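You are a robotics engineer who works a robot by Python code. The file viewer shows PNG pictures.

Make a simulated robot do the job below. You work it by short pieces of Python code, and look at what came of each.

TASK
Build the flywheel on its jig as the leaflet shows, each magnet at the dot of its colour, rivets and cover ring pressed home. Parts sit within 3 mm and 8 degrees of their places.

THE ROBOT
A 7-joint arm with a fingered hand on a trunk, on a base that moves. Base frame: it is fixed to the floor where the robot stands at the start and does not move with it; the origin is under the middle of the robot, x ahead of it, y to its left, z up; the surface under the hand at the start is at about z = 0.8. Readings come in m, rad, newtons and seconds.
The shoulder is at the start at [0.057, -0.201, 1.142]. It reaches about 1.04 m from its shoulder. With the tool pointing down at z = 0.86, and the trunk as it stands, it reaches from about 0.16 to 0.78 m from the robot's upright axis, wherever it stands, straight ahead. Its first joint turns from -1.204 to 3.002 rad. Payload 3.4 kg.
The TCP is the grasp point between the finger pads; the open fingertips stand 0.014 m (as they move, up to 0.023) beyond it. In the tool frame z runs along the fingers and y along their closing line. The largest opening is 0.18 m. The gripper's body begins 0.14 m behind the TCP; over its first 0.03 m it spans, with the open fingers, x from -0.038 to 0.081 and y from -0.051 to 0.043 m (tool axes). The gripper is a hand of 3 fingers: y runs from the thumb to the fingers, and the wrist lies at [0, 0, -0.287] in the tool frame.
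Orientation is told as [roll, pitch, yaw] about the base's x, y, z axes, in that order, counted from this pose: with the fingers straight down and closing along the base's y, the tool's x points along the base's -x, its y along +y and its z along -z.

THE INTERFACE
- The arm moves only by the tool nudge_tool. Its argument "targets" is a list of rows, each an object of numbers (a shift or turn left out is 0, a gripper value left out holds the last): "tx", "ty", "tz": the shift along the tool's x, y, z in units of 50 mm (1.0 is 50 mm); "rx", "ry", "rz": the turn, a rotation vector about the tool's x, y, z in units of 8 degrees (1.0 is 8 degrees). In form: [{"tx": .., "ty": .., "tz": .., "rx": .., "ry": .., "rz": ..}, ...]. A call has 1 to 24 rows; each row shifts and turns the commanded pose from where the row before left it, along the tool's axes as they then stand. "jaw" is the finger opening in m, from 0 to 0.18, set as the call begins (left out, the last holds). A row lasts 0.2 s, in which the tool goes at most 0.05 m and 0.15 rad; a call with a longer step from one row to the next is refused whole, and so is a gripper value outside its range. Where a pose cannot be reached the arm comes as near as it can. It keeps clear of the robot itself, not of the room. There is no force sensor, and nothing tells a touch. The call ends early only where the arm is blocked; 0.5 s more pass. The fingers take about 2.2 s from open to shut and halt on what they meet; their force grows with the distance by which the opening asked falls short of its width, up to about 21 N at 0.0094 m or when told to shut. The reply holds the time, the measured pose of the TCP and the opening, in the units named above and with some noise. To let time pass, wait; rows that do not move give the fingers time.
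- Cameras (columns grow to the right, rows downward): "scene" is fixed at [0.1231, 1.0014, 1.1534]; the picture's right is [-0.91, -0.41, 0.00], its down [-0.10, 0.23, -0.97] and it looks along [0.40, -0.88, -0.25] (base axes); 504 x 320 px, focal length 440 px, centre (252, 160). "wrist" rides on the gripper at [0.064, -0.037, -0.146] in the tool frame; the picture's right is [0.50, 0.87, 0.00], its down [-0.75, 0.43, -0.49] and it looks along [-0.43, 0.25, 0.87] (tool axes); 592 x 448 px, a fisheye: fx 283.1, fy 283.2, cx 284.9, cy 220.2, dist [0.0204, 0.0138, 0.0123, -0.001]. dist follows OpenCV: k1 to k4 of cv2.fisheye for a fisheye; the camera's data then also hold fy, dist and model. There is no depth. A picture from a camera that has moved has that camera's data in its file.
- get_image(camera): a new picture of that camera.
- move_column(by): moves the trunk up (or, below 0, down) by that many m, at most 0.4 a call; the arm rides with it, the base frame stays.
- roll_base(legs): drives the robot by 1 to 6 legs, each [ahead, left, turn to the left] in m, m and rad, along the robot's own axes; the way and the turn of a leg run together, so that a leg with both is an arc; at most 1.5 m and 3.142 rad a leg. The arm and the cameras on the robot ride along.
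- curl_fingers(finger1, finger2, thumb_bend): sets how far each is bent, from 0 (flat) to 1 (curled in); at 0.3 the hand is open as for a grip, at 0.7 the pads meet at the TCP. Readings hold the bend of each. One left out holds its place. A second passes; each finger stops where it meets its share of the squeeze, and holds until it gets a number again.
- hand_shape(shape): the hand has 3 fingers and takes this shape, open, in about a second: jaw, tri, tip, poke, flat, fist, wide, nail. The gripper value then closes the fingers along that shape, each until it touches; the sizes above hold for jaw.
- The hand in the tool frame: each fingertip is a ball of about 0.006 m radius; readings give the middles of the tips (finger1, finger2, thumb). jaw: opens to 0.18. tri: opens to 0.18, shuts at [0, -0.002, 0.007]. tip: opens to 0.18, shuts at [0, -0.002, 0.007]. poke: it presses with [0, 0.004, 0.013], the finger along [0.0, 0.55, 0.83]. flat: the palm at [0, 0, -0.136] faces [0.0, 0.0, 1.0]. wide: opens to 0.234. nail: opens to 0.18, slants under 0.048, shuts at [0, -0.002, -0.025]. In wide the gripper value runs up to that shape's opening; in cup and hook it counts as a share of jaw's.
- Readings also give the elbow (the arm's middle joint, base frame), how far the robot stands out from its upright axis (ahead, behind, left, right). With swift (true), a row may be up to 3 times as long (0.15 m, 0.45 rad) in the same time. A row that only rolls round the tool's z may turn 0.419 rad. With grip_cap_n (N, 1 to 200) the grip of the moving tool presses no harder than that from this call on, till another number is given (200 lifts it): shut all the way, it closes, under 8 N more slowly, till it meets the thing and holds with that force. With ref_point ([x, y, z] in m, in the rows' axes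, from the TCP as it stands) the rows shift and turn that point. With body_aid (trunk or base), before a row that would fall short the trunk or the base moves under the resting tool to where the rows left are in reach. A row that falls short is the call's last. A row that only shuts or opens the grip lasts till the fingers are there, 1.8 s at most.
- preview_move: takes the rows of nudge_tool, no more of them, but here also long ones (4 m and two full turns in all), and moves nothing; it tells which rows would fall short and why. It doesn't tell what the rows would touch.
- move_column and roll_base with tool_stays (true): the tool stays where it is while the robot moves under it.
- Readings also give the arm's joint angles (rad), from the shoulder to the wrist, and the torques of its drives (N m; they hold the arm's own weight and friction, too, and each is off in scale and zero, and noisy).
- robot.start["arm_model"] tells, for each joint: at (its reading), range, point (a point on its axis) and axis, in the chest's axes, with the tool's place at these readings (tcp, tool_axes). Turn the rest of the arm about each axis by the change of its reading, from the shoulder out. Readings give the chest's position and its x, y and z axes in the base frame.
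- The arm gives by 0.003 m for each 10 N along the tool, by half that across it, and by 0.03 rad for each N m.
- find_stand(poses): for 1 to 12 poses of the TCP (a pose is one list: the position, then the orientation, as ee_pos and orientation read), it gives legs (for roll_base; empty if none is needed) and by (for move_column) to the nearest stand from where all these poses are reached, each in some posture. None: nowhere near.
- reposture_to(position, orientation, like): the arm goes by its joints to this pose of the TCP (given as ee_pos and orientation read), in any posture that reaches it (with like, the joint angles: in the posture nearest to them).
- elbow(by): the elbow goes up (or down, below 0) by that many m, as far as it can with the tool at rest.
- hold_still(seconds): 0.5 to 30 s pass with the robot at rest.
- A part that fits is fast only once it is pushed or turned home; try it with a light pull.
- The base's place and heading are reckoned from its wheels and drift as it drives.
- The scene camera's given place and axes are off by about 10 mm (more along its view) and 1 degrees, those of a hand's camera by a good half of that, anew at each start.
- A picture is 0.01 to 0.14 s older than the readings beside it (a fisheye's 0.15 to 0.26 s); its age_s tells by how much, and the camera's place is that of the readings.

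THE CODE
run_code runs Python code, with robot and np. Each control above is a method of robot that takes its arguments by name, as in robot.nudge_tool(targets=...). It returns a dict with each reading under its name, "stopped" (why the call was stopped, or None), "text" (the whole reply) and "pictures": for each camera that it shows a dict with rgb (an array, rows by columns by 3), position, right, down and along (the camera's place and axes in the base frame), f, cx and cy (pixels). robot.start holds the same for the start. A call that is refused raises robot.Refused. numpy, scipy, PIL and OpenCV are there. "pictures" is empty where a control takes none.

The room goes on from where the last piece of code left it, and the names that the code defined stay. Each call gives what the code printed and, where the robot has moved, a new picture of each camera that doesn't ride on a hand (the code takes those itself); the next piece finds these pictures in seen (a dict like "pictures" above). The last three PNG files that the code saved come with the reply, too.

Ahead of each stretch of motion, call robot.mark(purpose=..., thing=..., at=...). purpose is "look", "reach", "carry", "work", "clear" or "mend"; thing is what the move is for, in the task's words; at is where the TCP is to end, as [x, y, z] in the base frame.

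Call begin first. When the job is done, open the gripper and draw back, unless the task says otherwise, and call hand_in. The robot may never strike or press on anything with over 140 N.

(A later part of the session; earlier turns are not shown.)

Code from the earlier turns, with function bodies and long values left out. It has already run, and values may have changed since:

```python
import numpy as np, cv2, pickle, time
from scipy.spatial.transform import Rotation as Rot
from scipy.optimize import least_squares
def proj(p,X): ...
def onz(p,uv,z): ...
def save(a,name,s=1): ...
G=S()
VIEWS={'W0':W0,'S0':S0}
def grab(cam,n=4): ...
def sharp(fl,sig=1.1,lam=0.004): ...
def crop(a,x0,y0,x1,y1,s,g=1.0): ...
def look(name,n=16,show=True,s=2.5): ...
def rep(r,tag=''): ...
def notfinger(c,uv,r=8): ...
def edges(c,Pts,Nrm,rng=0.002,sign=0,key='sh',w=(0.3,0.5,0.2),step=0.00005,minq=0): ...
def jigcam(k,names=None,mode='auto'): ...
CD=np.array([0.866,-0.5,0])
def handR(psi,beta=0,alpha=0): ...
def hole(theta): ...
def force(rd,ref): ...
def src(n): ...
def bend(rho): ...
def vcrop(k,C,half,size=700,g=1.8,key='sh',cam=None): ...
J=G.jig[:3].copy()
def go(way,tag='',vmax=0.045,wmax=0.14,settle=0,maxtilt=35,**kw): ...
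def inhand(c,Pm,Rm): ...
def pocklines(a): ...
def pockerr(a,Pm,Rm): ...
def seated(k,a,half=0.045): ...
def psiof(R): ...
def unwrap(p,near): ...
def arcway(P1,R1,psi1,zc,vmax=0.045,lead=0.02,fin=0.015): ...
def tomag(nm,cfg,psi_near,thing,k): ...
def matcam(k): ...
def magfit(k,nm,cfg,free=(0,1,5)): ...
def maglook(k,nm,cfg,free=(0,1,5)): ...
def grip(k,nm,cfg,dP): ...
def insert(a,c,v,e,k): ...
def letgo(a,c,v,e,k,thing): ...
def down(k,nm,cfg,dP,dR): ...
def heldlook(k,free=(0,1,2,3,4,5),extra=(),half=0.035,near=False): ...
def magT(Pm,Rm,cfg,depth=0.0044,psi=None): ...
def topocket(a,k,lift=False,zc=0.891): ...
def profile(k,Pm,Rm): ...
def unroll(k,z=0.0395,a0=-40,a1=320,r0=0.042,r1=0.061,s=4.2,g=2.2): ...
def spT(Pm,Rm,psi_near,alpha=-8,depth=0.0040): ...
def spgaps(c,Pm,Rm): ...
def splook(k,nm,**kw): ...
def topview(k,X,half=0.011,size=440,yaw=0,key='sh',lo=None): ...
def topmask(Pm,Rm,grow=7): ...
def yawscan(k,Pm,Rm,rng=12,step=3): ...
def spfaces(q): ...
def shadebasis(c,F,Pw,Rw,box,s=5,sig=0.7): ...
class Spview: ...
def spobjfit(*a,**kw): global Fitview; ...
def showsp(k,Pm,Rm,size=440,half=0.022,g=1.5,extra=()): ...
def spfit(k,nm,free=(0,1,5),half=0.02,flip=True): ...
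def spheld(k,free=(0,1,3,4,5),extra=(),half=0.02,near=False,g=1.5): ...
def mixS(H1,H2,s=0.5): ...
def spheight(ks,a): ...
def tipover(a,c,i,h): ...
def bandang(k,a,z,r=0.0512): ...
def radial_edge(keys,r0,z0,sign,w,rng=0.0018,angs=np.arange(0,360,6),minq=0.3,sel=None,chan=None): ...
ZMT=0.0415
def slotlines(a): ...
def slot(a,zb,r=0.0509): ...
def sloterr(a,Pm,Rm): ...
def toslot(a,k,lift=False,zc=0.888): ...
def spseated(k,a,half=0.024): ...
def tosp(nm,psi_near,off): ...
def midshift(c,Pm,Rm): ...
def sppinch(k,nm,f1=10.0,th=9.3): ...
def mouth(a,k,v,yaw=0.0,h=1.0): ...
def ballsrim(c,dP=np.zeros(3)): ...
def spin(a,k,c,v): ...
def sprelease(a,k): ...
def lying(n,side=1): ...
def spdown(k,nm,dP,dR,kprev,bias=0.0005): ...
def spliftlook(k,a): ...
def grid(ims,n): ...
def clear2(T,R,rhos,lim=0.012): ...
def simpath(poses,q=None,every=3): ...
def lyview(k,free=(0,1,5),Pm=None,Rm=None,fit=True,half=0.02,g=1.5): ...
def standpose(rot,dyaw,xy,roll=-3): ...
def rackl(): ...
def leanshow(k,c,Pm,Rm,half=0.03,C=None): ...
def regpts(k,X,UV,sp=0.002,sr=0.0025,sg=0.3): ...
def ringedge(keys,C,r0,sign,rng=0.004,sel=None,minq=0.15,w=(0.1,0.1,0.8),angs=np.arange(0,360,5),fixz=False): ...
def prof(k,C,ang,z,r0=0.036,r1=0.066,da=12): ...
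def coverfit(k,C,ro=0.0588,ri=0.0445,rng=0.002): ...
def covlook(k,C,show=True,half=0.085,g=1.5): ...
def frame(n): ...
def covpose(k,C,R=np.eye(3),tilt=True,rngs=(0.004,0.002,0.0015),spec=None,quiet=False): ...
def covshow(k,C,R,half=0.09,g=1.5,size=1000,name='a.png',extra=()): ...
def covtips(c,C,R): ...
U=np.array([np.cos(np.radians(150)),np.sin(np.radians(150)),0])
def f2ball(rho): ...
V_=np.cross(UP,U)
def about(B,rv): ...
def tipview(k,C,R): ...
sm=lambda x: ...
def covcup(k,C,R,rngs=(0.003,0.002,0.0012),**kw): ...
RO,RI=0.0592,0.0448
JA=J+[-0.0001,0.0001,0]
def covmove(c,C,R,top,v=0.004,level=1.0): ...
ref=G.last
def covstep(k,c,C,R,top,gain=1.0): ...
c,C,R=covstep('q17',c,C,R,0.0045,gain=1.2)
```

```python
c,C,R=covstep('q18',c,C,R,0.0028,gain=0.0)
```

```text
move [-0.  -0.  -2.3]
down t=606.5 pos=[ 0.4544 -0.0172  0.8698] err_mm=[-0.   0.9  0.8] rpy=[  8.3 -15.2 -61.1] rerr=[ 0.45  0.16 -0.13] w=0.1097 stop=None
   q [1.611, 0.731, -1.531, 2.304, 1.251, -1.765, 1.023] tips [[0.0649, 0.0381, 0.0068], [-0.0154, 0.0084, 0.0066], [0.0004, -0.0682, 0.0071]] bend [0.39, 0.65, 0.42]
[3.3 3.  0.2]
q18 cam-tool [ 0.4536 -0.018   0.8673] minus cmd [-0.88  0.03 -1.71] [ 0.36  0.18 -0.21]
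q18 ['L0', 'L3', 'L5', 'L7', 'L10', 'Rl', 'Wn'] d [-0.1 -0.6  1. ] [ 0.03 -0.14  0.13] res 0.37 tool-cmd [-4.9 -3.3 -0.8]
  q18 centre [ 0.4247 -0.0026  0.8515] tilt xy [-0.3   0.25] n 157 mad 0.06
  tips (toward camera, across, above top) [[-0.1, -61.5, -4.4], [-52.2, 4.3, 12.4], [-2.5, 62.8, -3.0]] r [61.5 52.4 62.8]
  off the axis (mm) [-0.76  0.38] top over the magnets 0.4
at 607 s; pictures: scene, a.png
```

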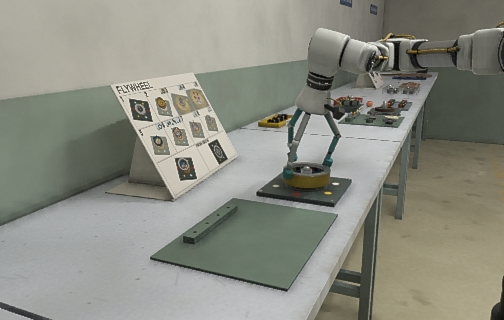

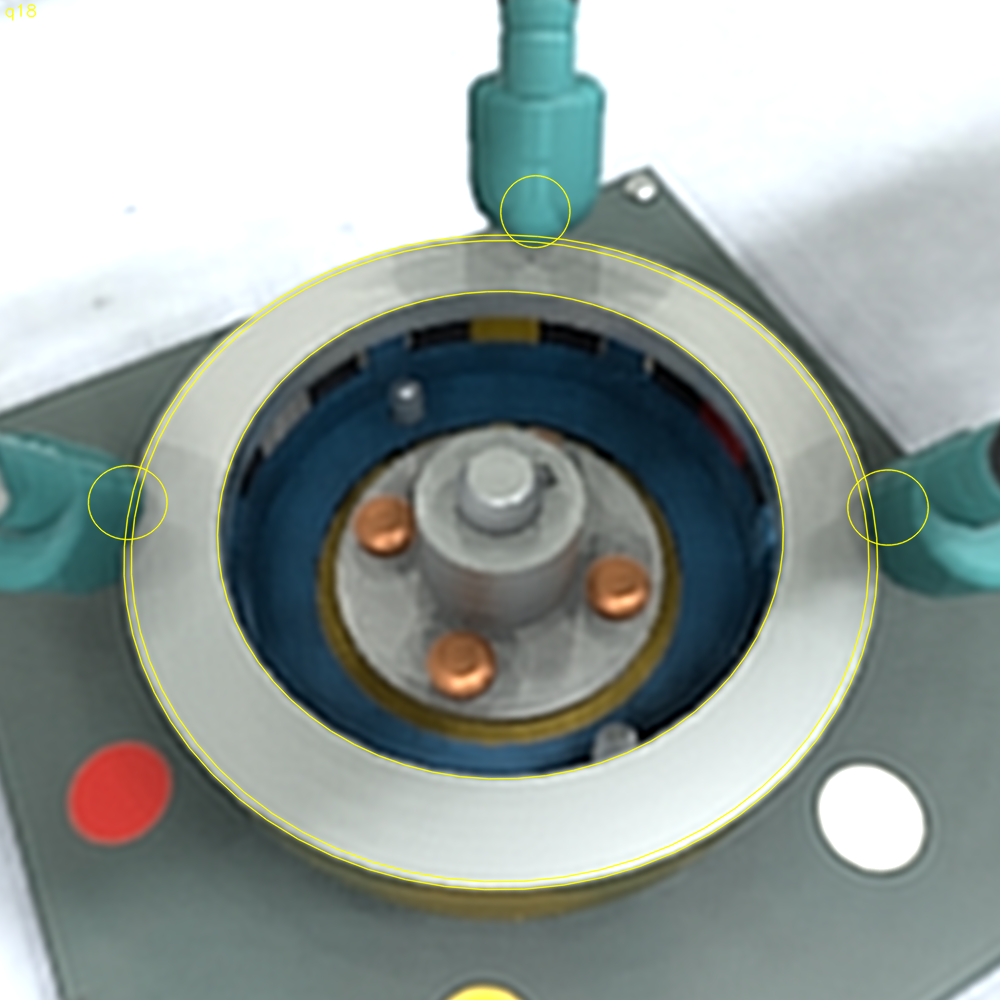

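```python
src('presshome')
robot.mark(purpose='clear',thing='cover ring',at=(G.P+[0,0,0.015]).tolist())
r=robot.curl_fingers(finger1=bend(84),thumb_bend=bend(78)); rep(r,'open'); print(force(G.last,ref))
look('q19',n=30,show=False); c=jigcam('q19'); C,R=covcup('q19',C,R)
sc=grab('scene',16); save(crop(sharp(sc['fl'],0.9,0.02),265,140,355,200,12),'b.png')
```

```text
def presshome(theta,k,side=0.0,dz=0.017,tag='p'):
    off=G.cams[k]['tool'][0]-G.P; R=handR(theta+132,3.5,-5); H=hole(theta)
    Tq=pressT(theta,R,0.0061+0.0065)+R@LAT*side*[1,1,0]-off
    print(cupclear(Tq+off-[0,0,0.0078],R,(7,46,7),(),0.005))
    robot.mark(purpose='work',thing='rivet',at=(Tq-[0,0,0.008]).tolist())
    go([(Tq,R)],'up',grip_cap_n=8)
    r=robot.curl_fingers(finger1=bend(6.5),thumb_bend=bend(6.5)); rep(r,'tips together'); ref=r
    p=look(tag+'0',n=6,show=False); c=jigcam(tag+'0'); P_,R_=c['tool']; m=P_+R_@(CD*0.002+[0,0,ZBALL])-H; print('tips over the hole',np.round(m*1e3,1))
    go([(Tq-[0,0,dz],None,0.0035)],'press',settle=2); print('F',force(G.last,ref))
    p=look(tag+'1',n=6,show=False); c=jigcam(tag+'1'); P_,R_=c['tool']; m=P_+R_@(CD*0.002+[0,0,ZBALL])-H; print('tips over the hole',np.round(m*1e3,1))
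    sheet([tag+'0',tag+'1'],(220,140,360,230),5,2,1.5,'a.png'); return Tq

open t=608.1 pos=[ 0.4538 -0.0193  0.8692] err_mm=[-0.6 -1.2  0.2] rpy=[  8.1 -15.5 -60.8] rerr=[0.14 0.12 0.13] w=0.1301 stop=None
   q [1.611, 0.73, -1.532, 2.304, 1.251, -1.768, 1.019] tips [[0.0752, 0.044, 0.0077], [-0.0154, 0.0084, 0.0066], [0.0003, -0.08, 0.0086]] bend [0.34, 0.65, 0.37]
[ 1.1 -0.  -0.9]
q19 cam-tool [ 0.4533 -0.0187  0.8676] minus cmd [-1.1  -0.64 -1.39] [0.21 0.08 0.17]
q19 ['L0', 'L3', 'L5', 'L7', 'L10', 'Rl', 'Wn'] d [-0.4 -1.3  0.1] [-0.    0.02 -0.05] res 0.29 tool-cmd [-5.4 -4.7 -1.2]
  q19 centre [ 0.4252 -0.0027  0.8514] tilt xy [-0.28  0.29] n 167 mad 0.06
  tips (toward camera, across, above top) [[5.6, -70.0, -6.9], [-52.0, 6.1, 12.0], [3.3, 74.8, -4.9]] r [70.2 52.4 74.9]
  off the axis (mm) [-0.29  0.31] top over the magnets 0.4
at 608 s; pictures: scene, a.png, b.png
```

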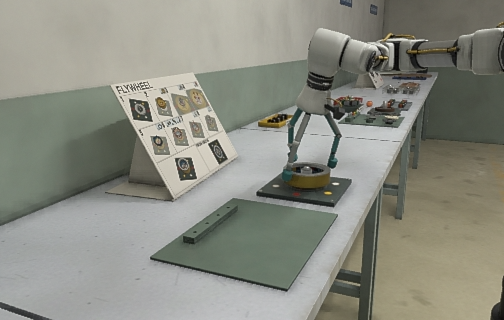

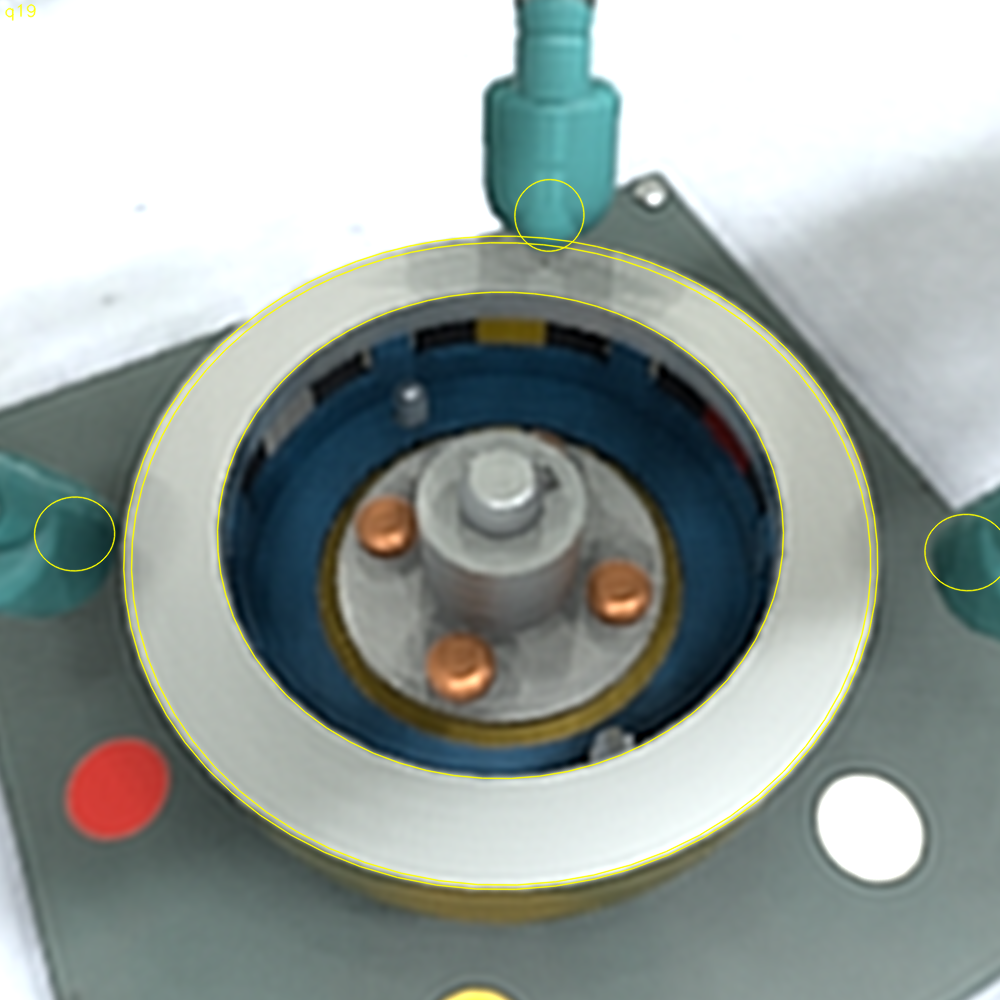

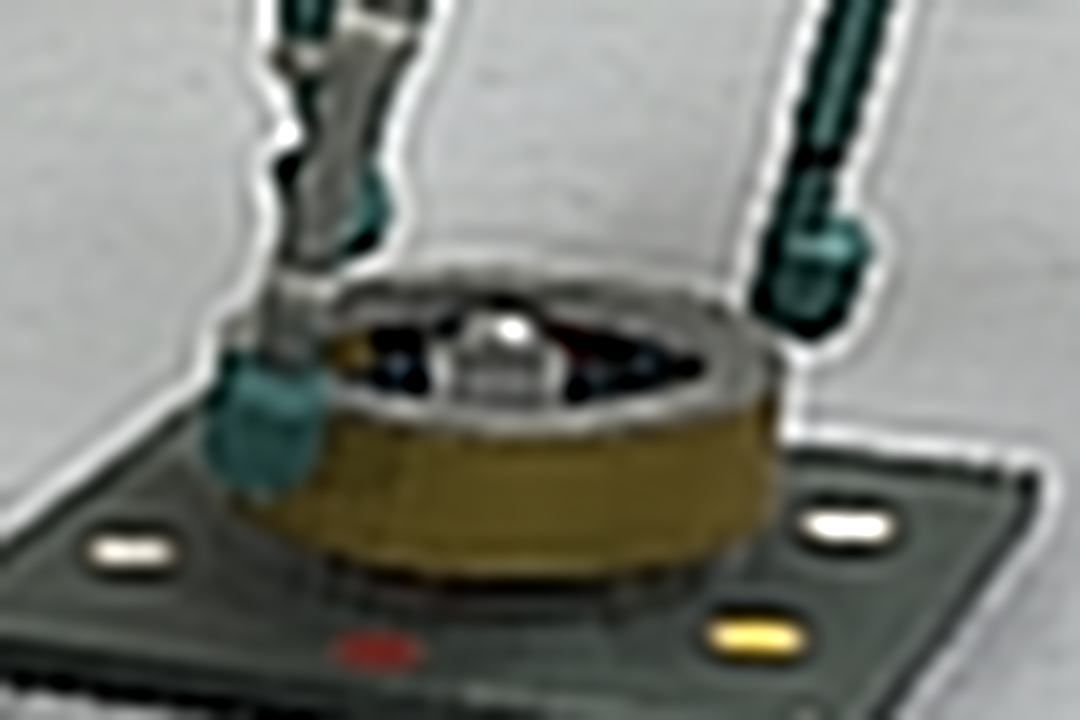

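```python
CS,RS=C.copy(),R.copy(); P_,R_=c['tool']; off=np.array([-0.0052,-0.0038,-0.0008]); Rerr=Rot.from_rotvec(np.radians([0.15,0.05,0.0])).as_matrix()
Rg=handR(-60); Rc=Rerr.T@Rg; Tg=np.r_[JA[:2],CS[2]+0.0167]+Rg@CD*0.0007*[1,1,0]
robot.mark(purpose='work',thing='cover ring',at=(Tg-off).tolist())
B=G.P+G.R@f2ball(17.5); P1=B+[0,0,0.006]-Rc@f2ball(17.5)+U*0.004
r=go([(P1,Rc,0.02,0.11)],'level',settle=0,grip_cap_n=30); assert not r['stopped']
r=go([(Tg-off+[0,0,0.012],Rc,0.012),(Tg-off+[0,0,0.006],Rc,0.006)],'over',settle=4,jaw=0.095); assert not r['stopped']
look('q20',n=30,show=True); c=jigcam('q20'); C,R=covcup('q20',CS,RS)
```

```text
level t=609.3 pos=[ 0.4524 -0.0171  0.8823] err_mm=[-0.5  0.2  1.1] rpy=[ -0.2  -0.2 -59.6] rerr=[-0.09  0.11  0.35] w=0.1304 stop=None
   q [1.613, 0.763, -1.398, 2.112, 1.578, -1.709, 0.82] tips [[0.0759, 0.0438, 0.0081], [-0.0154, 0.0084, 0.0066], [0.0003, -0.08, 0.0086]] bend [0.34, 0.65, 0.37]
over t=611.1 pos=[ 4.292e-01 -4.000e-04  8.757e-01] err_mm=[-0.9 -1.6  0.8] rpy=[ -0.1  -0.3 -59.6] rerr=[-0.16  0.01  0.35] w=0.0943 stop=None
   q [1.609, 0.749, -1.417, 2.18, 1.573, -1.693, 0.901] tips [[0.046, 0.0268, 0.0073], [-0.046, 0.027, 0.0066], [0.0004, -0.0538, 0.0069]] bend [0.49, 0.49, 0.49]
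q20 cam-tool [ 4.282e-01 -2.000e-04  8.741e-01] minus cmd [-1.86 -1.35 -0.86] [-0.2  0.1  0.3]
q20 ['L3', 'L7', 'L10', 'Rl', 'Yn', 'Wn'] d [ 1.  -0.7  0.1] [ 0.   -0.01  0.04] res 0.1 tool-cmd [-4.7 -4.7 -0.8]
  q20 centre [ 0.4252 -0.0026  0.8511] tilt xy [-0.44  0.01] n 139 mad 0.1
  tips (toward camera, across, above top) [[24.2, -45.4, 12.5], [-55.6, 0.5, 12.4], [25.0, 47.2, 12.4]] r [51.4 55.6 53.5]
  off the axis (mm) [-0.33  0.42] top over the magnets 0.0
at 611 s; pictures: scene, q20.png, a.png
```

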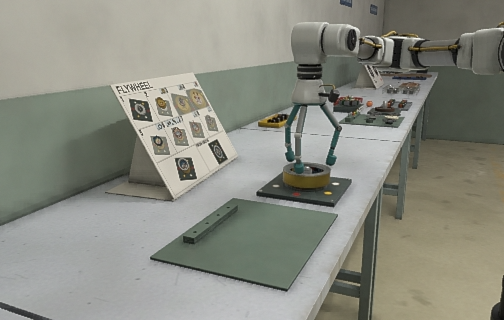

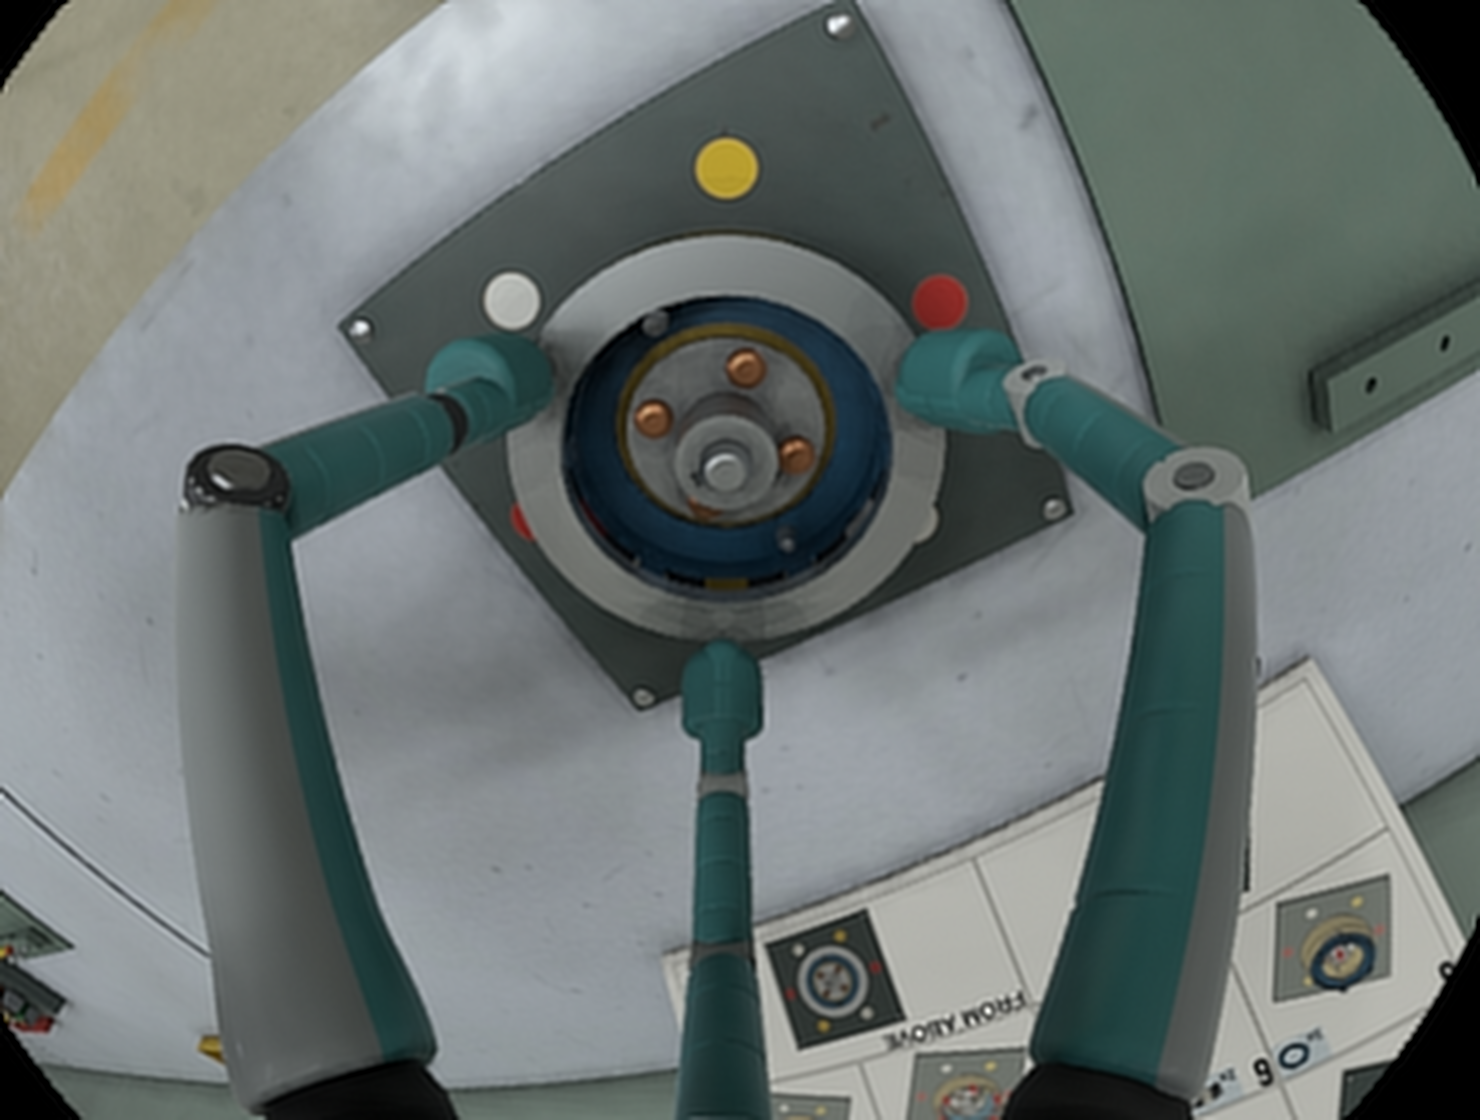

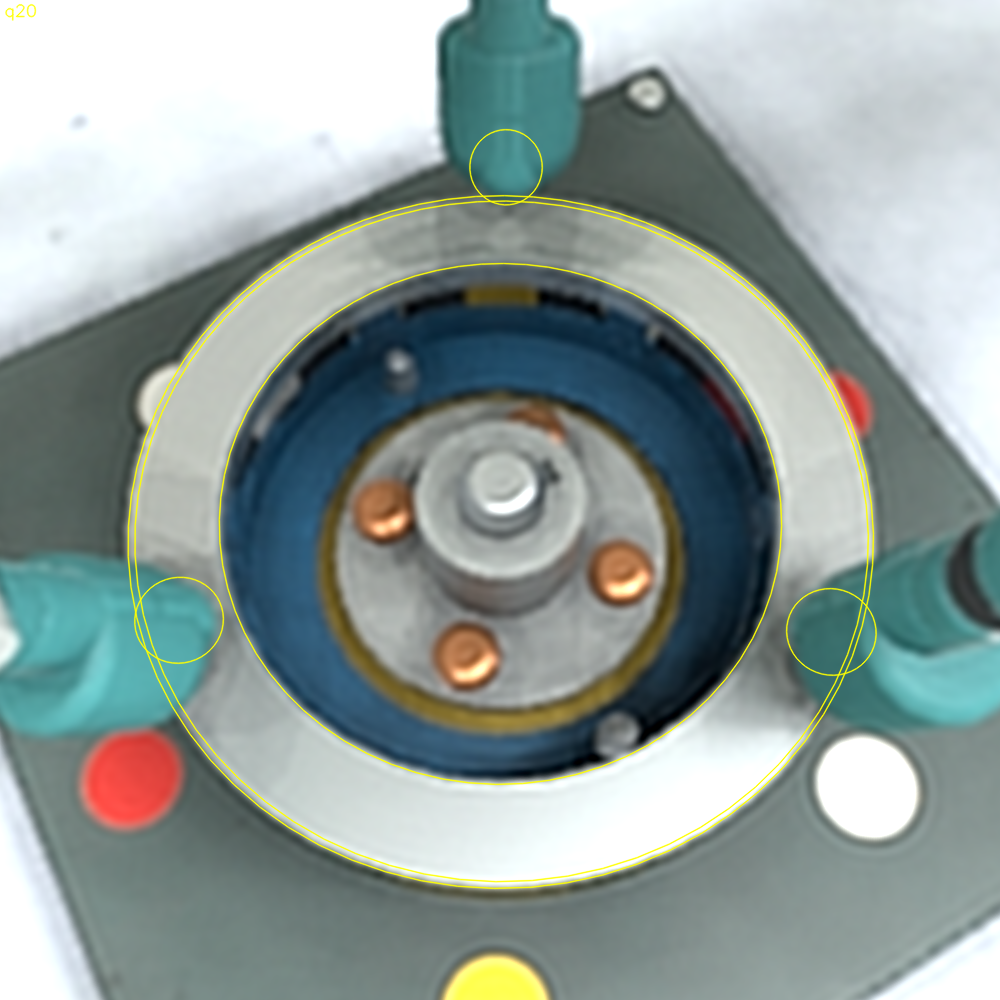

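```python
T=covtips(c,C,R); d0=-(U*(T[:,0].mean()+0.5)+V_*T[:,1].mean())*1e-3; print(d0*1e3); ref=G.last; Pup=G.P+d0
r=go([(Pup-[0,0,0.005],None,0.003),(Pup-[0,0,0.0063+0.008],None,0.003)],'press',settle=2); print(force(G.last,ref))
look('q21',n=30,show=False); c=jigcam('q21'); C,R=covcup('q21',C,R)
```

```text
tips (toward camera, across, above top) [[24.2, -45.4, 12.5], [-55.6, 0.5, 12.4], [25.0, 47.2, 12.4]] r [51.4 55.6 53.5]
[-0.99395636  1.47925299 -0.        ]
press t=613.0 pos=[0.4288 0.003  0.8683] err_mm=[-0.3  0.4  7.7] rpy=[  0.3  -0.1 -59.7] rerr=[ 0.24 -0.23  0.3 ] w=0.0939 stop=None
   q [1.593, 0.749, -1.421, 2.18, 1.552, -1.681, 0.899] tips [[0.0468, 0.0257, 0.0069], [-0.0469, 0.0257, 0.0075], [0.0004, -0.0538, 0.0069]] bend [0.49, 0.49, 0.49]
[-0.2 -0.7 16.9]
q21 cam-tool [0.4281 0.0031 0.8684] minus cmd [-1.    0.46  7.77] [ 0.11 -0.29  0.3 ]
q21 ['L3', 'L7', 'L10', 'Rl', 'Yn', 'Wn'] d [ 0.3 -1.7 -0.5] [0.02 0.08 0.02] res 0.15 tool-cmd [-4.5 -3.9  7.3]
  q21 centre [ 0.4255 -0.0028  0.8514] tilt xy [-0.51  0.08] n 139 mad 0.1
  tips (toward camera, across, above top) [[27.7, -46.5, 6.3], [-53.5, 0.3, 5.9], [27.2, 45.5, 5.4]] r [54.1 53.5 53. ]
  off the axis (mm) [-0.03  0.15] top over the magnets 0.4
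at 613 s; pictures: scene, a.png
```

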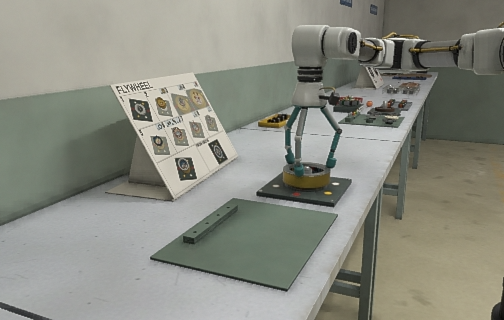

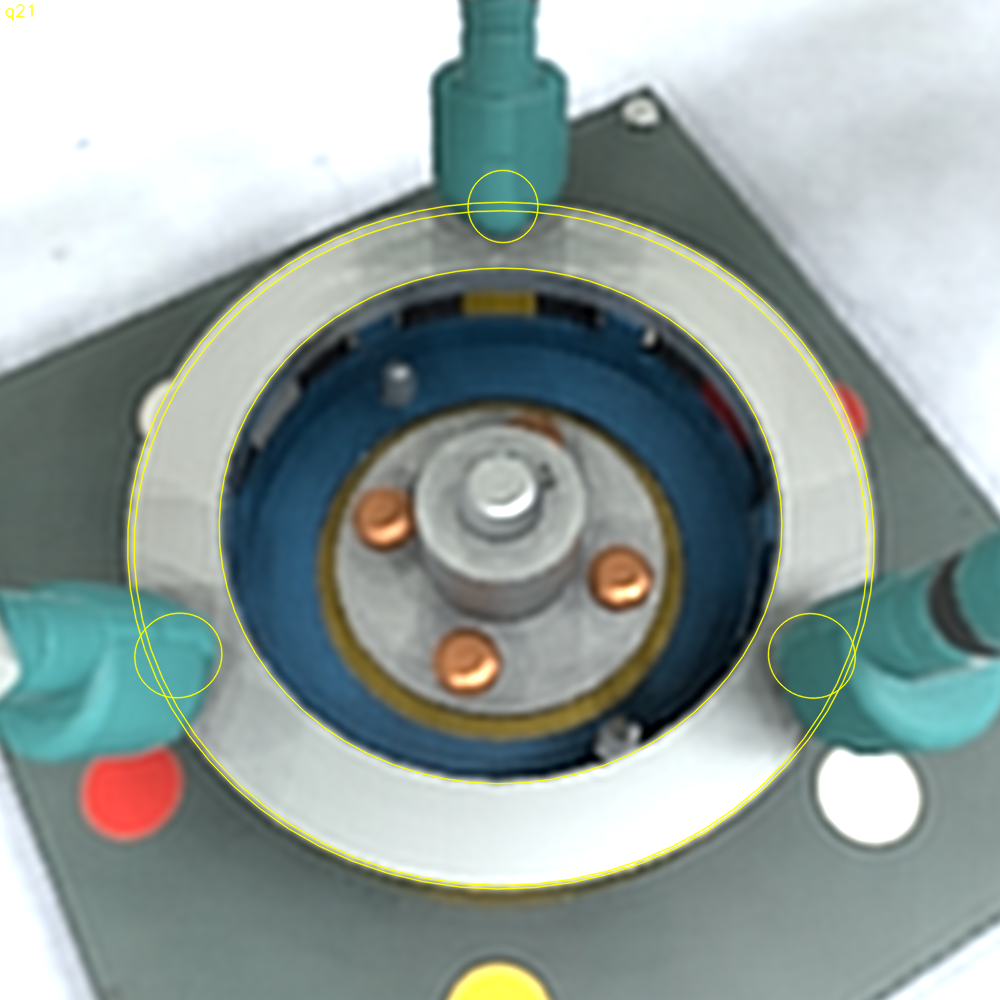

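```python
r=go([(G.P-[0,0,0.009],None,0.003)],'press',settle=2); print(force(G.last,ref))
look('q22',n=30,show=False); c=jigcam('q22'); C,R=covcup('q22',C,R)
```

```text
press t=614.6 pos=[0.4292 0.0031 0.8679] err_mm=[ 0.1  0.5 16.3] rpy=[  0.3   0.1 -59.8] rerr=[ 0.34 -0.17  0.24] w=0.0935 stop=None
   q [1.59, 0.747, -1.421, 2.168, 1.552, -1.679, 0.89] tips [[0.0468, 0.0257, 0.0069], [-0.0469, 0.0257, 0.0075], [0.0004, -0.0538, 0.0069]] bend [0.49, 0.49, 0.48]
[-3.9 -2.2 34.1]
q22 cam-tool [0.4295 0.0035 0.8683] minus cmd [ 0.43  0.87 16.66] [ 0.5  -0.14  0.32]
q22 ['L3', 'L7', 'L10', 'Rl', 'Yn', 'Wn'] d [-0.7 -2.2 -0.7] [-0.14  0.09  0.01] res 0.36 tool-cmd [-4.1 -4.  15.9]
  q22 centre [ 0.4255 -0.003   0.8513] tilt xy [-0.32  0.01] n 138 mad 0.1
  tips (toward camera, across, above top) [[27.4, -46.9, 6.1], [-53.7, -0.0, 5.5], [27.0, 45.2, 5.3]] r [54.3 53.7 52.6]
  off the axis (mm) [-0.01 -0.03] top over the magnets 0.2
at 615 s; pictures: scene, a.png
```

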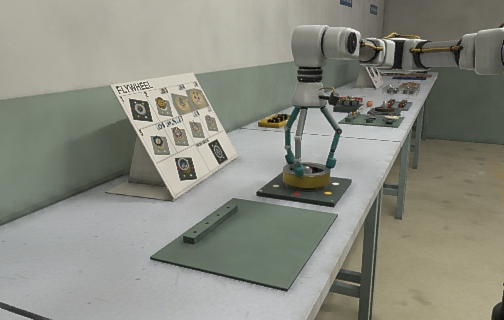

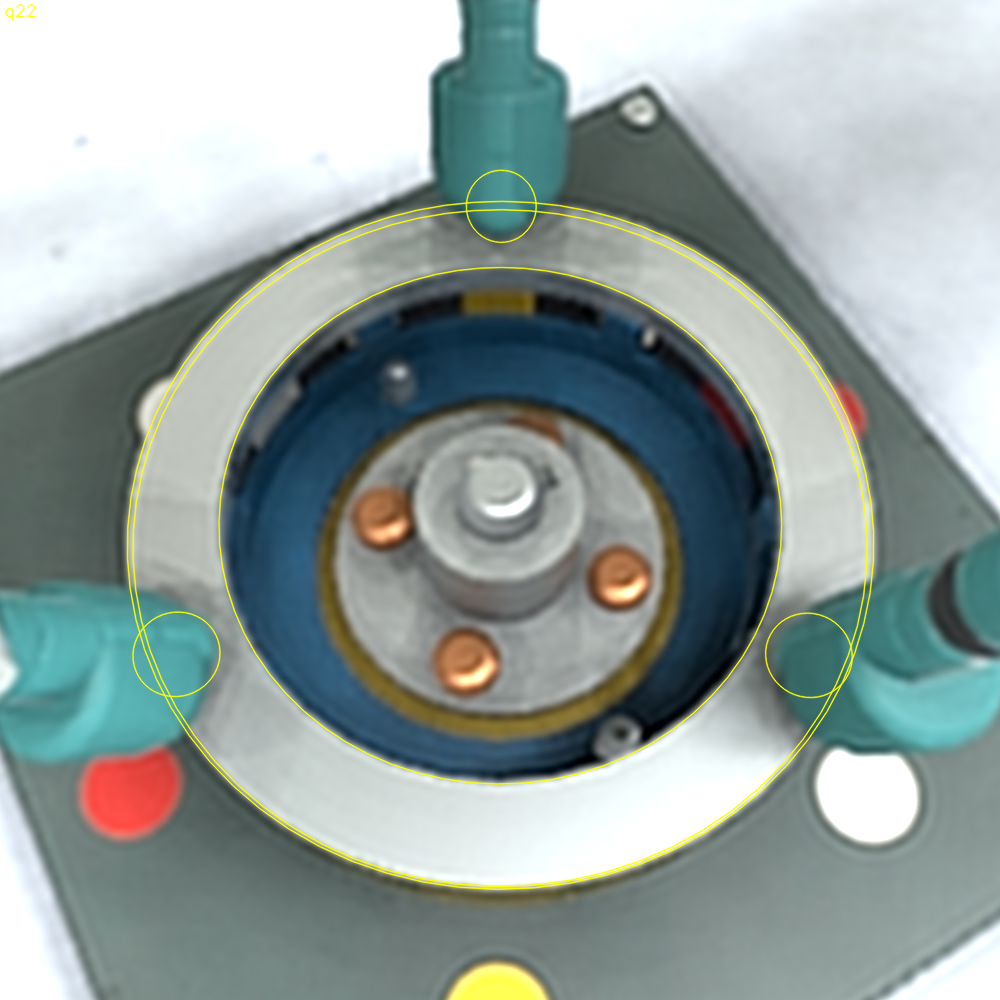

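```python
robot.mark(purpose='clear',thing='cover ring',at=[0.36,-0.10,1.0])
r=go([(Pup,None,0.006)],'up',settle=3); print(force(G.last,ref))
look('q23',n=30,show=False); c=jigcam('q23'); C,R=covcup('q23',C,R)
def planview(k,z,half=0.065,size=700,g=1.8):
    c=G.cams[k]; t=(np.arange(size)-(size-1)/2)/size*2*half; A,B_=np.meshgrid(t,t); X=np.stack([JA[0]-B_,JA[1]-A,0*A+J[2]+z],-1); uv=proj(c,X).astype(np.float32)
    return (cv2.remap(c['sh'].astype(np.float32),uv[...,0],uv[...,1],cv2.INTER_LANCZOS4)*g).clip(0,255).astype(np.uint8)
save(np.hstack([planview('q20',0.0417),planview('q23',0.0417)]),'b.png')
for k in['q19','q20','q21','q22','q23']:
    print(k,end=' '); ringedge([k],np.r_[JA[:2],J[2]+0.0417],RI,1,rng=0.0012,w=(0.4,0.4,0.2),minq=0.1,fixz=True)
    print('   hub',end=' '); ringedge([k],np.r_[JA[:2],J[2]+0.0185],0.0305,0,rng=0.002,w=(0,0,1),minq=0.1,fixz=True)
```

```text
up t=616.3 pos=[0.4275 0.0022 0.8755] err_mm=[-1.6 -0.4  0.6] rpy=[  0.   -0.3 -59.6] rerr=[-0.15 -0.12  0.36] w=0.0956 stop=None
   q [1.604, 0.745, -1.41, 2.182, 1.571, -1.698, 0.906] tips [[0.0472, 0.0277, 0.0076], [-0.0465, 0.0262, 0.0067], [0.0004, -0.0538, 0.0069]] bend [0.49, 0.49, 0.49]
[ 0.6  0.1 -1.4]
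q23 cam-tool [0.4275 0.0019 0.8748] minus cmd [-1.6  -0.76 -0.13] [-0.15  0.04  0.35]
q23 ['L3', 'L7', 'L10', 'Rl', 'Yn', 'Wn'] d [ 1.  -0.6 -0.6] [-0.02  0.03  0.01] res 0.12 tool-cmd [-4.4 -4.  -0.7]
  q23 centre [ 0.4255 -0.003   0.8516] tilt xy [-0.42 -0.11] n 140 mad 0.1
  tips (toward camera, across, above top) [[27.0, -48.4, 12.1], [-53.4, -0.3, 11.9], [27.2, 45.6, 12.1]] r [55.4 53.4 53.1]
  off the axis (mm) [0.06 0.  ] top over the magnets 0.5
q19 n 35 r 44.68 centre [ 0.4253 -0.0029  0.8513] mad 0.08 par -0.25 0.94
   hub n 36 r 29.46 centre [ 0.4259 -0.0032  0.8281] mad 0.05 par -0.34 0.17
q20 n 29 r 44.49 centre [ 0.4253 -0.0028  0.8513] mad 0.08 par -0.13 0.68
   hub n 34 r 29.55 centre [ 0.4261 -0.0033  0.8281] mad 0.04 par -0.22 0.13
q21 n 31 r 44.65 centre [ 0.4257 -0.0031  0.8513] mad 0.06 par -0.14 0.72
   hub n 35 r 29.49 centre [ 0.4259 -0.0032  0.8281] mad 0.05 par -0.24 0.16
q22 n 30 r 44.61 centre [ 0.4256 -0.0032  0.8513] mad 0.07 par -0.14 0.72
   hub n 35 r 29.45 centre [ 0.4259 -0.0032  0.8281] mad 0.05 par -0.23 0.16
q23 n 29 r 44.63 centre [ 0.4259 -0.0033  0.8513] mad 0.08 par -0.14 0.69
   hub n 33 r 29.54 centre [ 0.426  -0.0033  0.8281] mad 0.06 par -0.23 0.12
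at 616 s; pictures: scene, a.png, b.png
```

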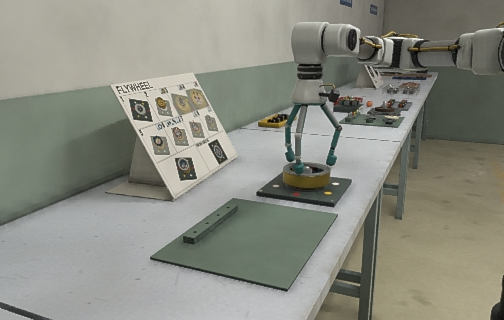

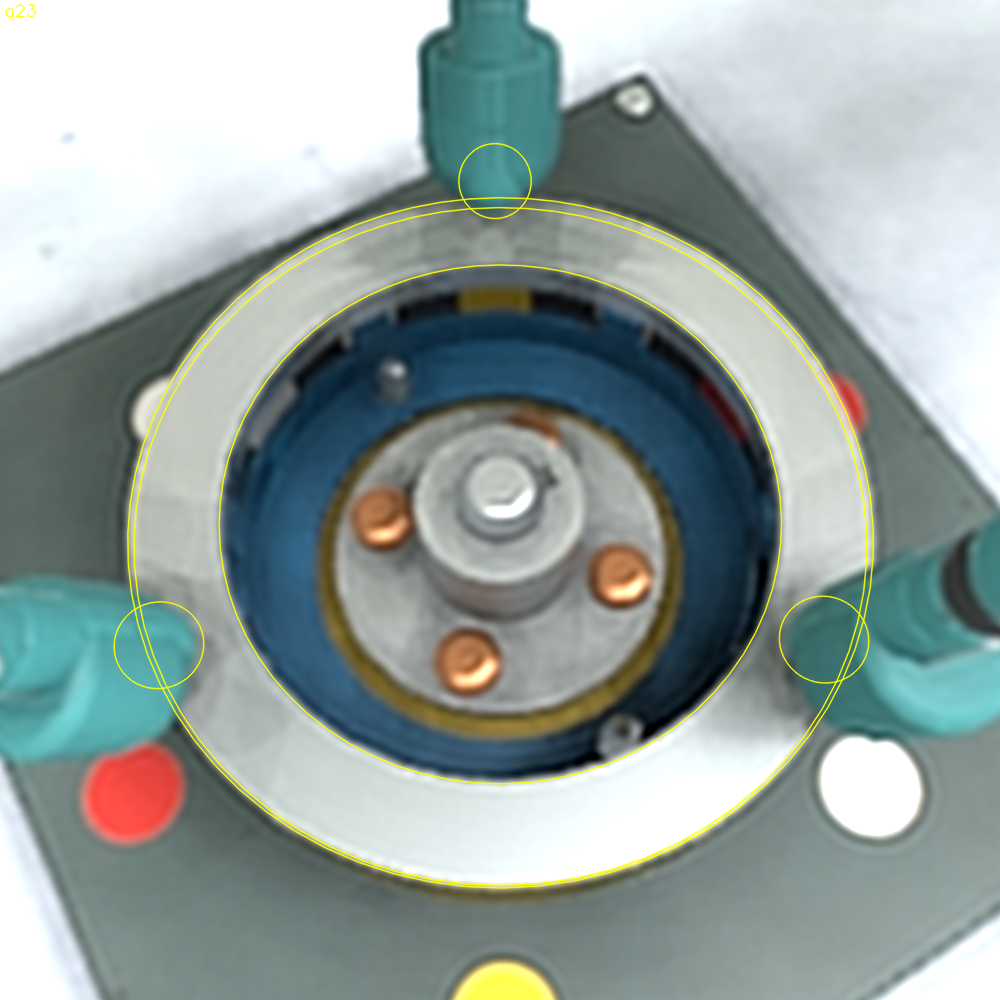

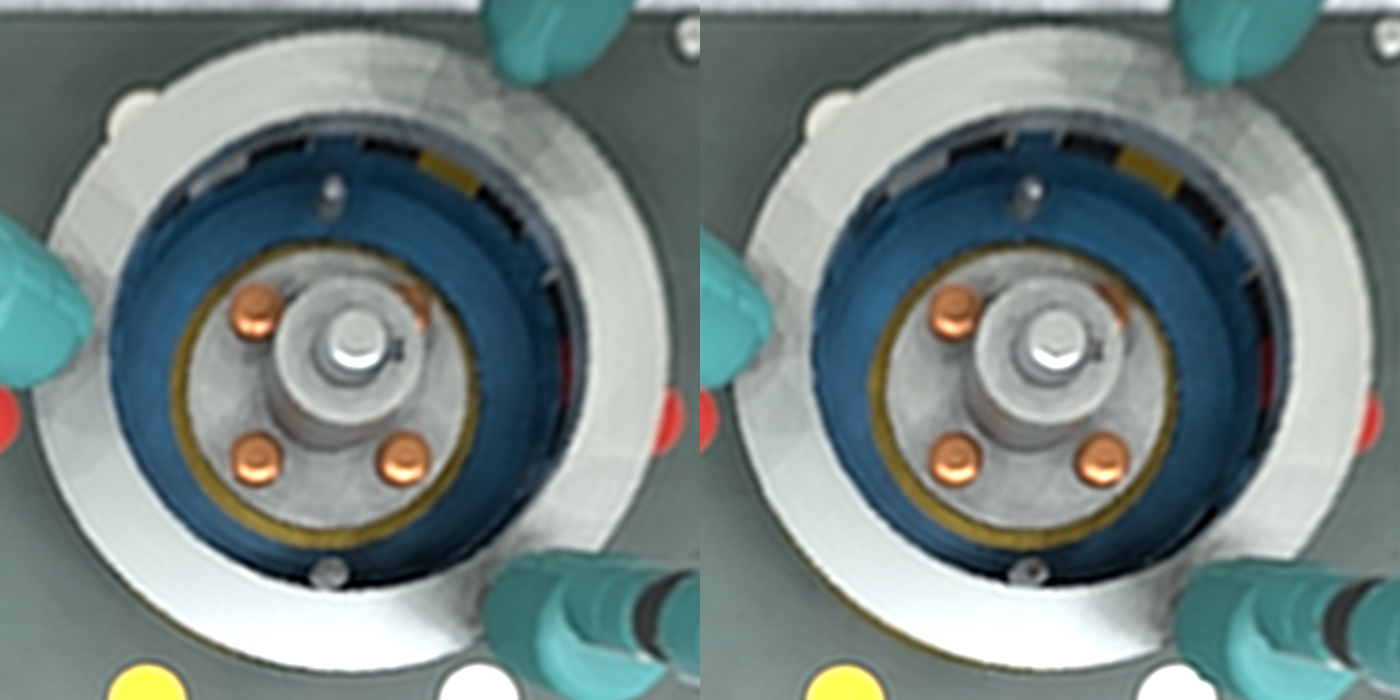

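```python
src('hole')
def rivedge(k,X,r0=0.0048):
    c=G.cams[k]; A=np.radians(np.arange(0,360,10)); N=np.c_[np.cos(A),np.sin(A),0*A]
    uv,ok,q,s=edges(c,X+N*r0,N,rng=0.0018,sign=-1,key='fl',w=(1,0,-1)); return [(uv[i]) for i in range(len(A)) if ok[i] and q[i]>0.25 and notfinger(c,uv[i],4)]
keys=[k for k in VIEWS if k in G.cams and (k[0] in'mnpq' ) and 'tool' in G.cams[k] and np.linalg.norm((G.cams[k]['tool'][0]-J)[:2])<0.075]
print(len(keys))
for th in(45,135,225,315):
    H=np.array(hole(th)); X=H+[0,0,0.002]; D=[];O=[]
    for k in keys:
        c=G.cams[k]; uv=rivedge(k,X)
        if len(uv)<33: continue
        P=np.array([onz(c,u,X[2]) for u in uv]).reshape(-1,3); A=np.c_[2*P[:,:2],np.ones(len(P))]; s=np.linalg.lstsq(A,(P[:,:2]**2).sum(1),rcond=None)[0]; rr=np.sqrt(s[2]+s[0]**2+s[1]**2)
        if np.std(np.hypot(*(P[:,:2]-s[:2]).T))>0.00025: continue
        d=np.r_[s[:2],X[2]]-c['position']; D.append(d/np.linalg.norm(d)); O.append(c['position'])
    D=np.array(D);O=np.array(O); M=np.eye(3)[None]-D[:,:,None]*D[:,None,:]; Y=np.linalg.solve(M.sum(0),np.einsum('nij,nj->i',M,O)); e=np.einsum('nij,nj->ni',M,Y-O)
    d=Y-[0.4259,-0.0033,J[2]]; print(th,len(D),'r %.2f ang %.1f z %.2f'%(np.hypot(d[0],d[1])*1e3,np.degrees(np.arctan2(d[1],d[0]))%360,d[2]*1e3),'hole z',round((H[2]-J[2])*1e3,1),'rms',np.sqrt((e**2).sum(1).mean()).round(5))
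ims=[]
for k,th in[('up0',None),('up1',None),('vp0',None),('vp1',None),('yp0',None),('yp1',None)]:
    if k in G.cams: ims.append(vcrop(k,J+[0,0,0.02],0.04,size=480,g=1.7)[0])
save(grid(ims,3),'a.png')
save(np.hstack([vcrop(k,J+[0,0,0.02],0.036,size=740,g=1.7)[0] for k in('q15','n43')]),'b.png')
```

```text
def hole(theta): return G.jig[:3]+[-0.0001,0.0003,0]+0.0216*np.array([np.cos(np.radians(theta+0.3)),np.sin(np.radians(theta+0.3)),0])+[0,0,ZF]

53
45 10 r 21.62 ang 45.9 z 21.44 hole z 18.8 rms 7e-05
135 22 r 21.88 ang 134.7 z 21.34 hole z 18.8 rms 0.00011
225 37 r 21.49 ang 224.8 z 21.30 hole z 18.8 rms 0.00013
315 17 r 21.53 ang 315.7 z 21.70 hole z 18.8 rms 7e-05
at 616 s; pictures: a.png, b.png
```

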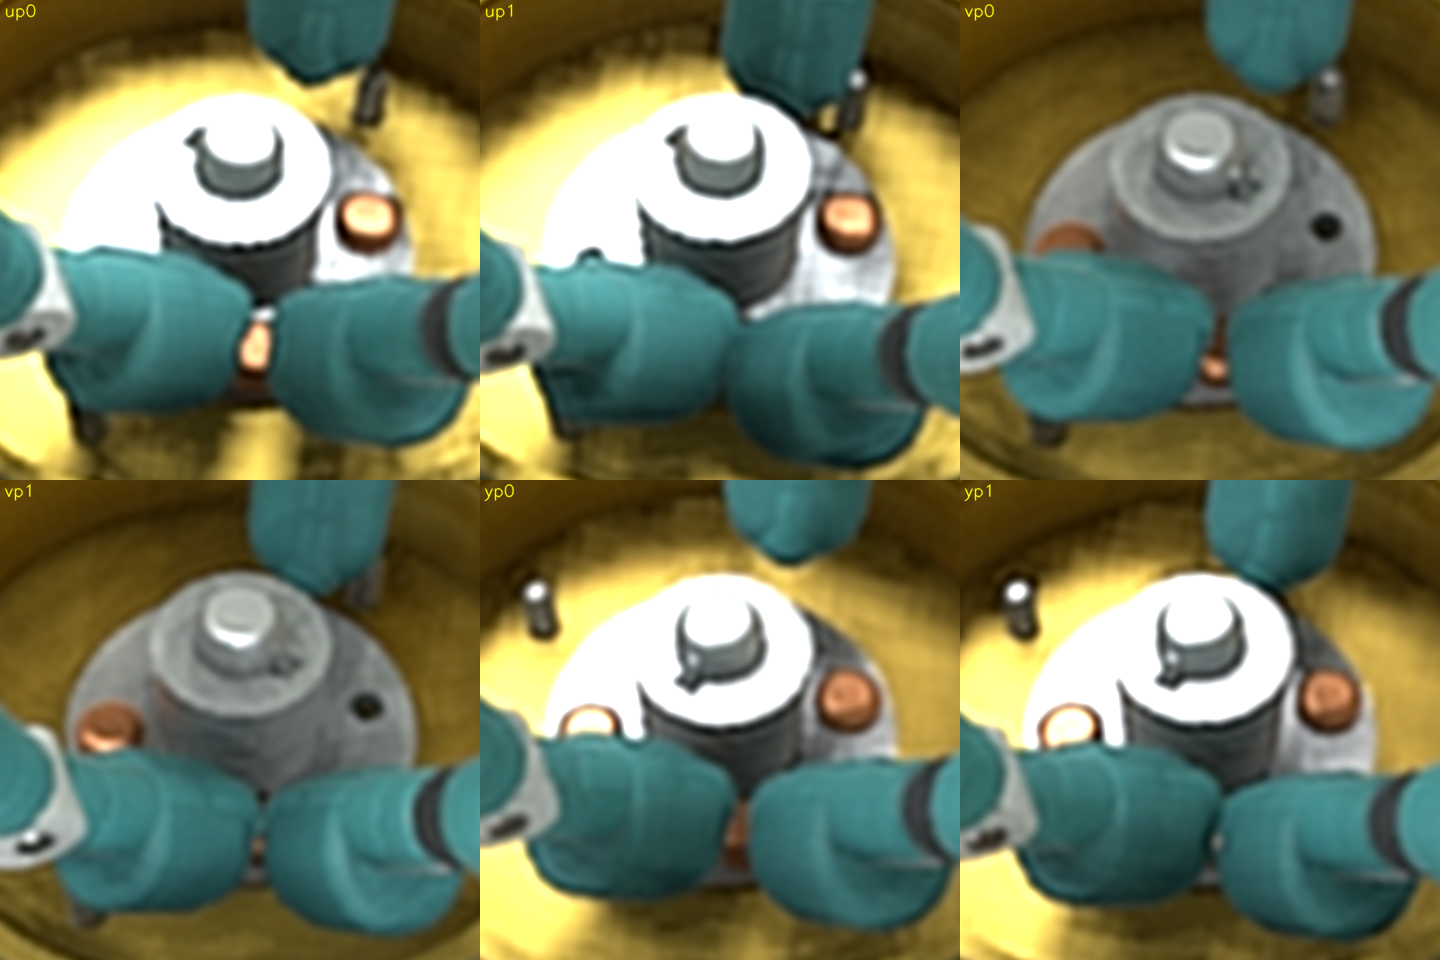

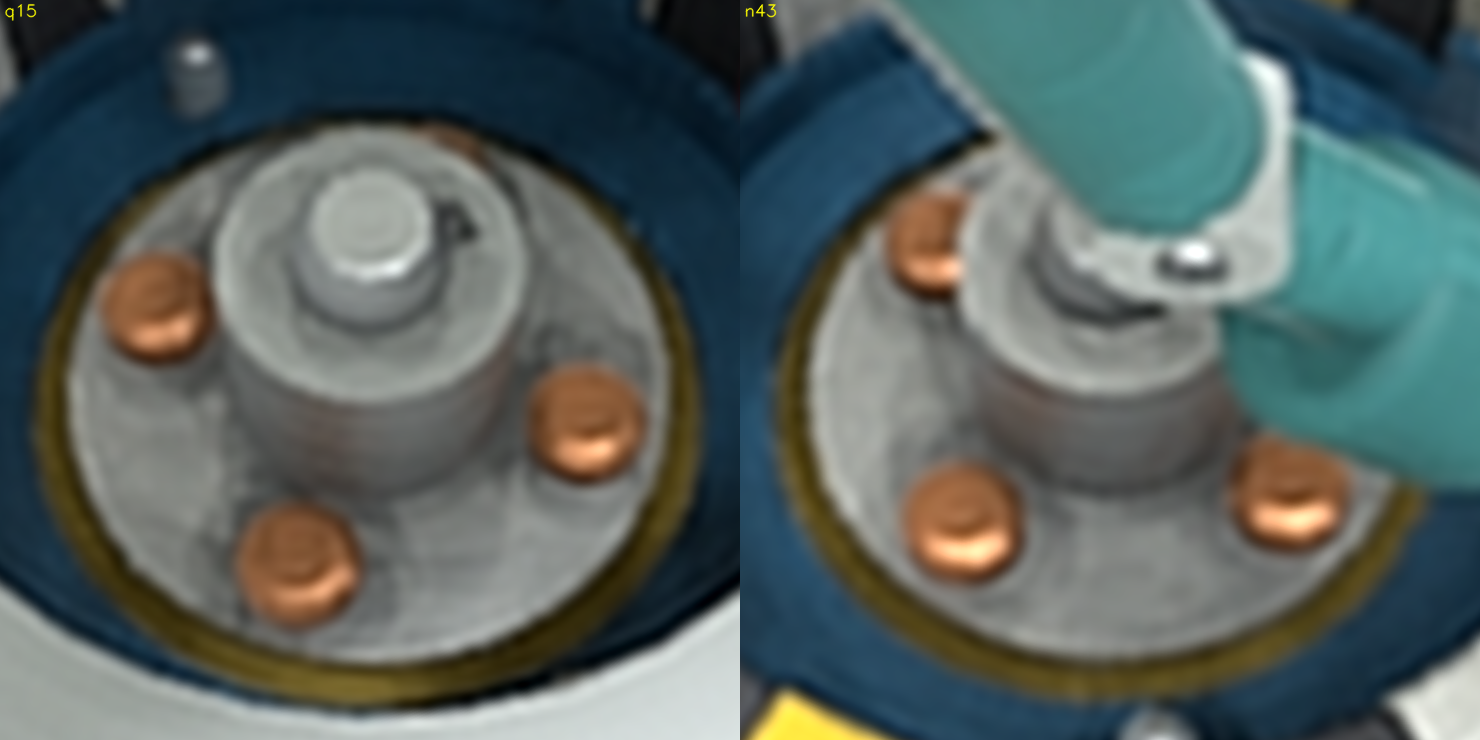

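```python
allk=list(VIEWS); ks=[k for k in allk[allk.index('d1'):allk.index('z0')] if k in G.cams and 'tool' in G.cams[k] and np.linalg.norm((G.cams[k]['tool'][0]-J)[:2])<0.05]
FIN={45:(21.62,45.9),135:(21.88,134.7),225:(21.49,224.8),315:(21.53,315.7)}
for th,(r_,a_) in FIN.items():
    X=np.array([0.4259+r_*1e-3*np.cos(np.radians(a_)),-0.0033+r_*1e-3*np.sin(np.radians(a_)),J[2]+0.0214]); out=[]
    for k in ks:
        c=G.cams[k]; A=np.radians(np.arange(0,360,10)); N=np.c_[np.cos(A),np.sin(A),0*A]
        uv,ok,q,s=edges(c,X+N*0.0050,N,rng=0.0022,sign=-1,key='fl',w=(1,-0.6,-0.4)); m=ok&(q>0.15)&np.array([notfinger(c,u,1) for u in uv])
        if m.sum()<14: continue
        f=least_squares(lambda x:np.r_[(N[m,:2]@x[:2]+x[2]-s[m]*1e3),x[2]*3],np.zeros(3),loss='cauchy',f_scale=0.2); u=(c['position']-X)[:2]; u/=np.linalg.norm(u)
        out.append('%s(%d): %.2f %.2f'%(k,m.sum(),f.x[0],f.x[1]))
    print(th,' | '.join(out))
print(ks)
```

```text
45 u5(17): -1.02 -1.78 | u6(21): -1.87 -0.77 | u7(31): -0.47 -0.05 | u8(36): -0.76 -0.70 | up0(22): -0.79 -0.02 | y3(29): -0.84 0.68 | y4(32): -0.05 0.48 | y5(36): -0.03 0.46 | y6(36): 0.38 -0.20 | yp0(36): 0.23 -0.34 | yp1(36): 0.21 0.23
135 s6(21): 1.30 -1.43 | s7(23): -0.24 -1.84 | s8(27): 1.21 -1.84 | s9(33): -0.53 0.02 | t5(22): 1.07 0.67 | t6(21): 0.98 0.63 | u4(30): -1.20 -0.79 | u5(35): -1.04 -0.68 | u6(36): -1.20 -0.58 | u7(36): -1.03 -0.64 | u8(36): -1.02 -0.60 | up0(36): -1.00 -0.76 | up1(36): -1.12 -0.61 | v6(35): 0.43 0.39 | v7(35): 0.18 0.10 | vp0(19): 0.01 0.10 | vp1(34): 0.70 0.84
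225 v5(20): 1.71 1.41 | v6(31): 1.38 0.78 | v7(36): -0.10 0.19 | y5(32): -0.99 0.86 | y6(32): -0.99 0.76 | yp0(18): -0.71 0.41 | yp1(25): -0.88 0.67
315 y4(15): -1.70 1.49 | y5(27): -1.44 1.34 | y6(36): 0.58 0.33
['s5', 's6', 's7', 's8', 's9', 't0', 't1', 't2', 't3', 't4', 't5', 't6', 'u4', 'u5', 'u6', 'u7', 'u8', 'up0', 'up1', 'v4', 'v5', 'v6', 'v7', 'vp0', 'vp1', 'y3', 'y4', 'y5', 'y6', 'yp0', 'yp1']
at 616 s; pictures: none, as the robot has not moved
```

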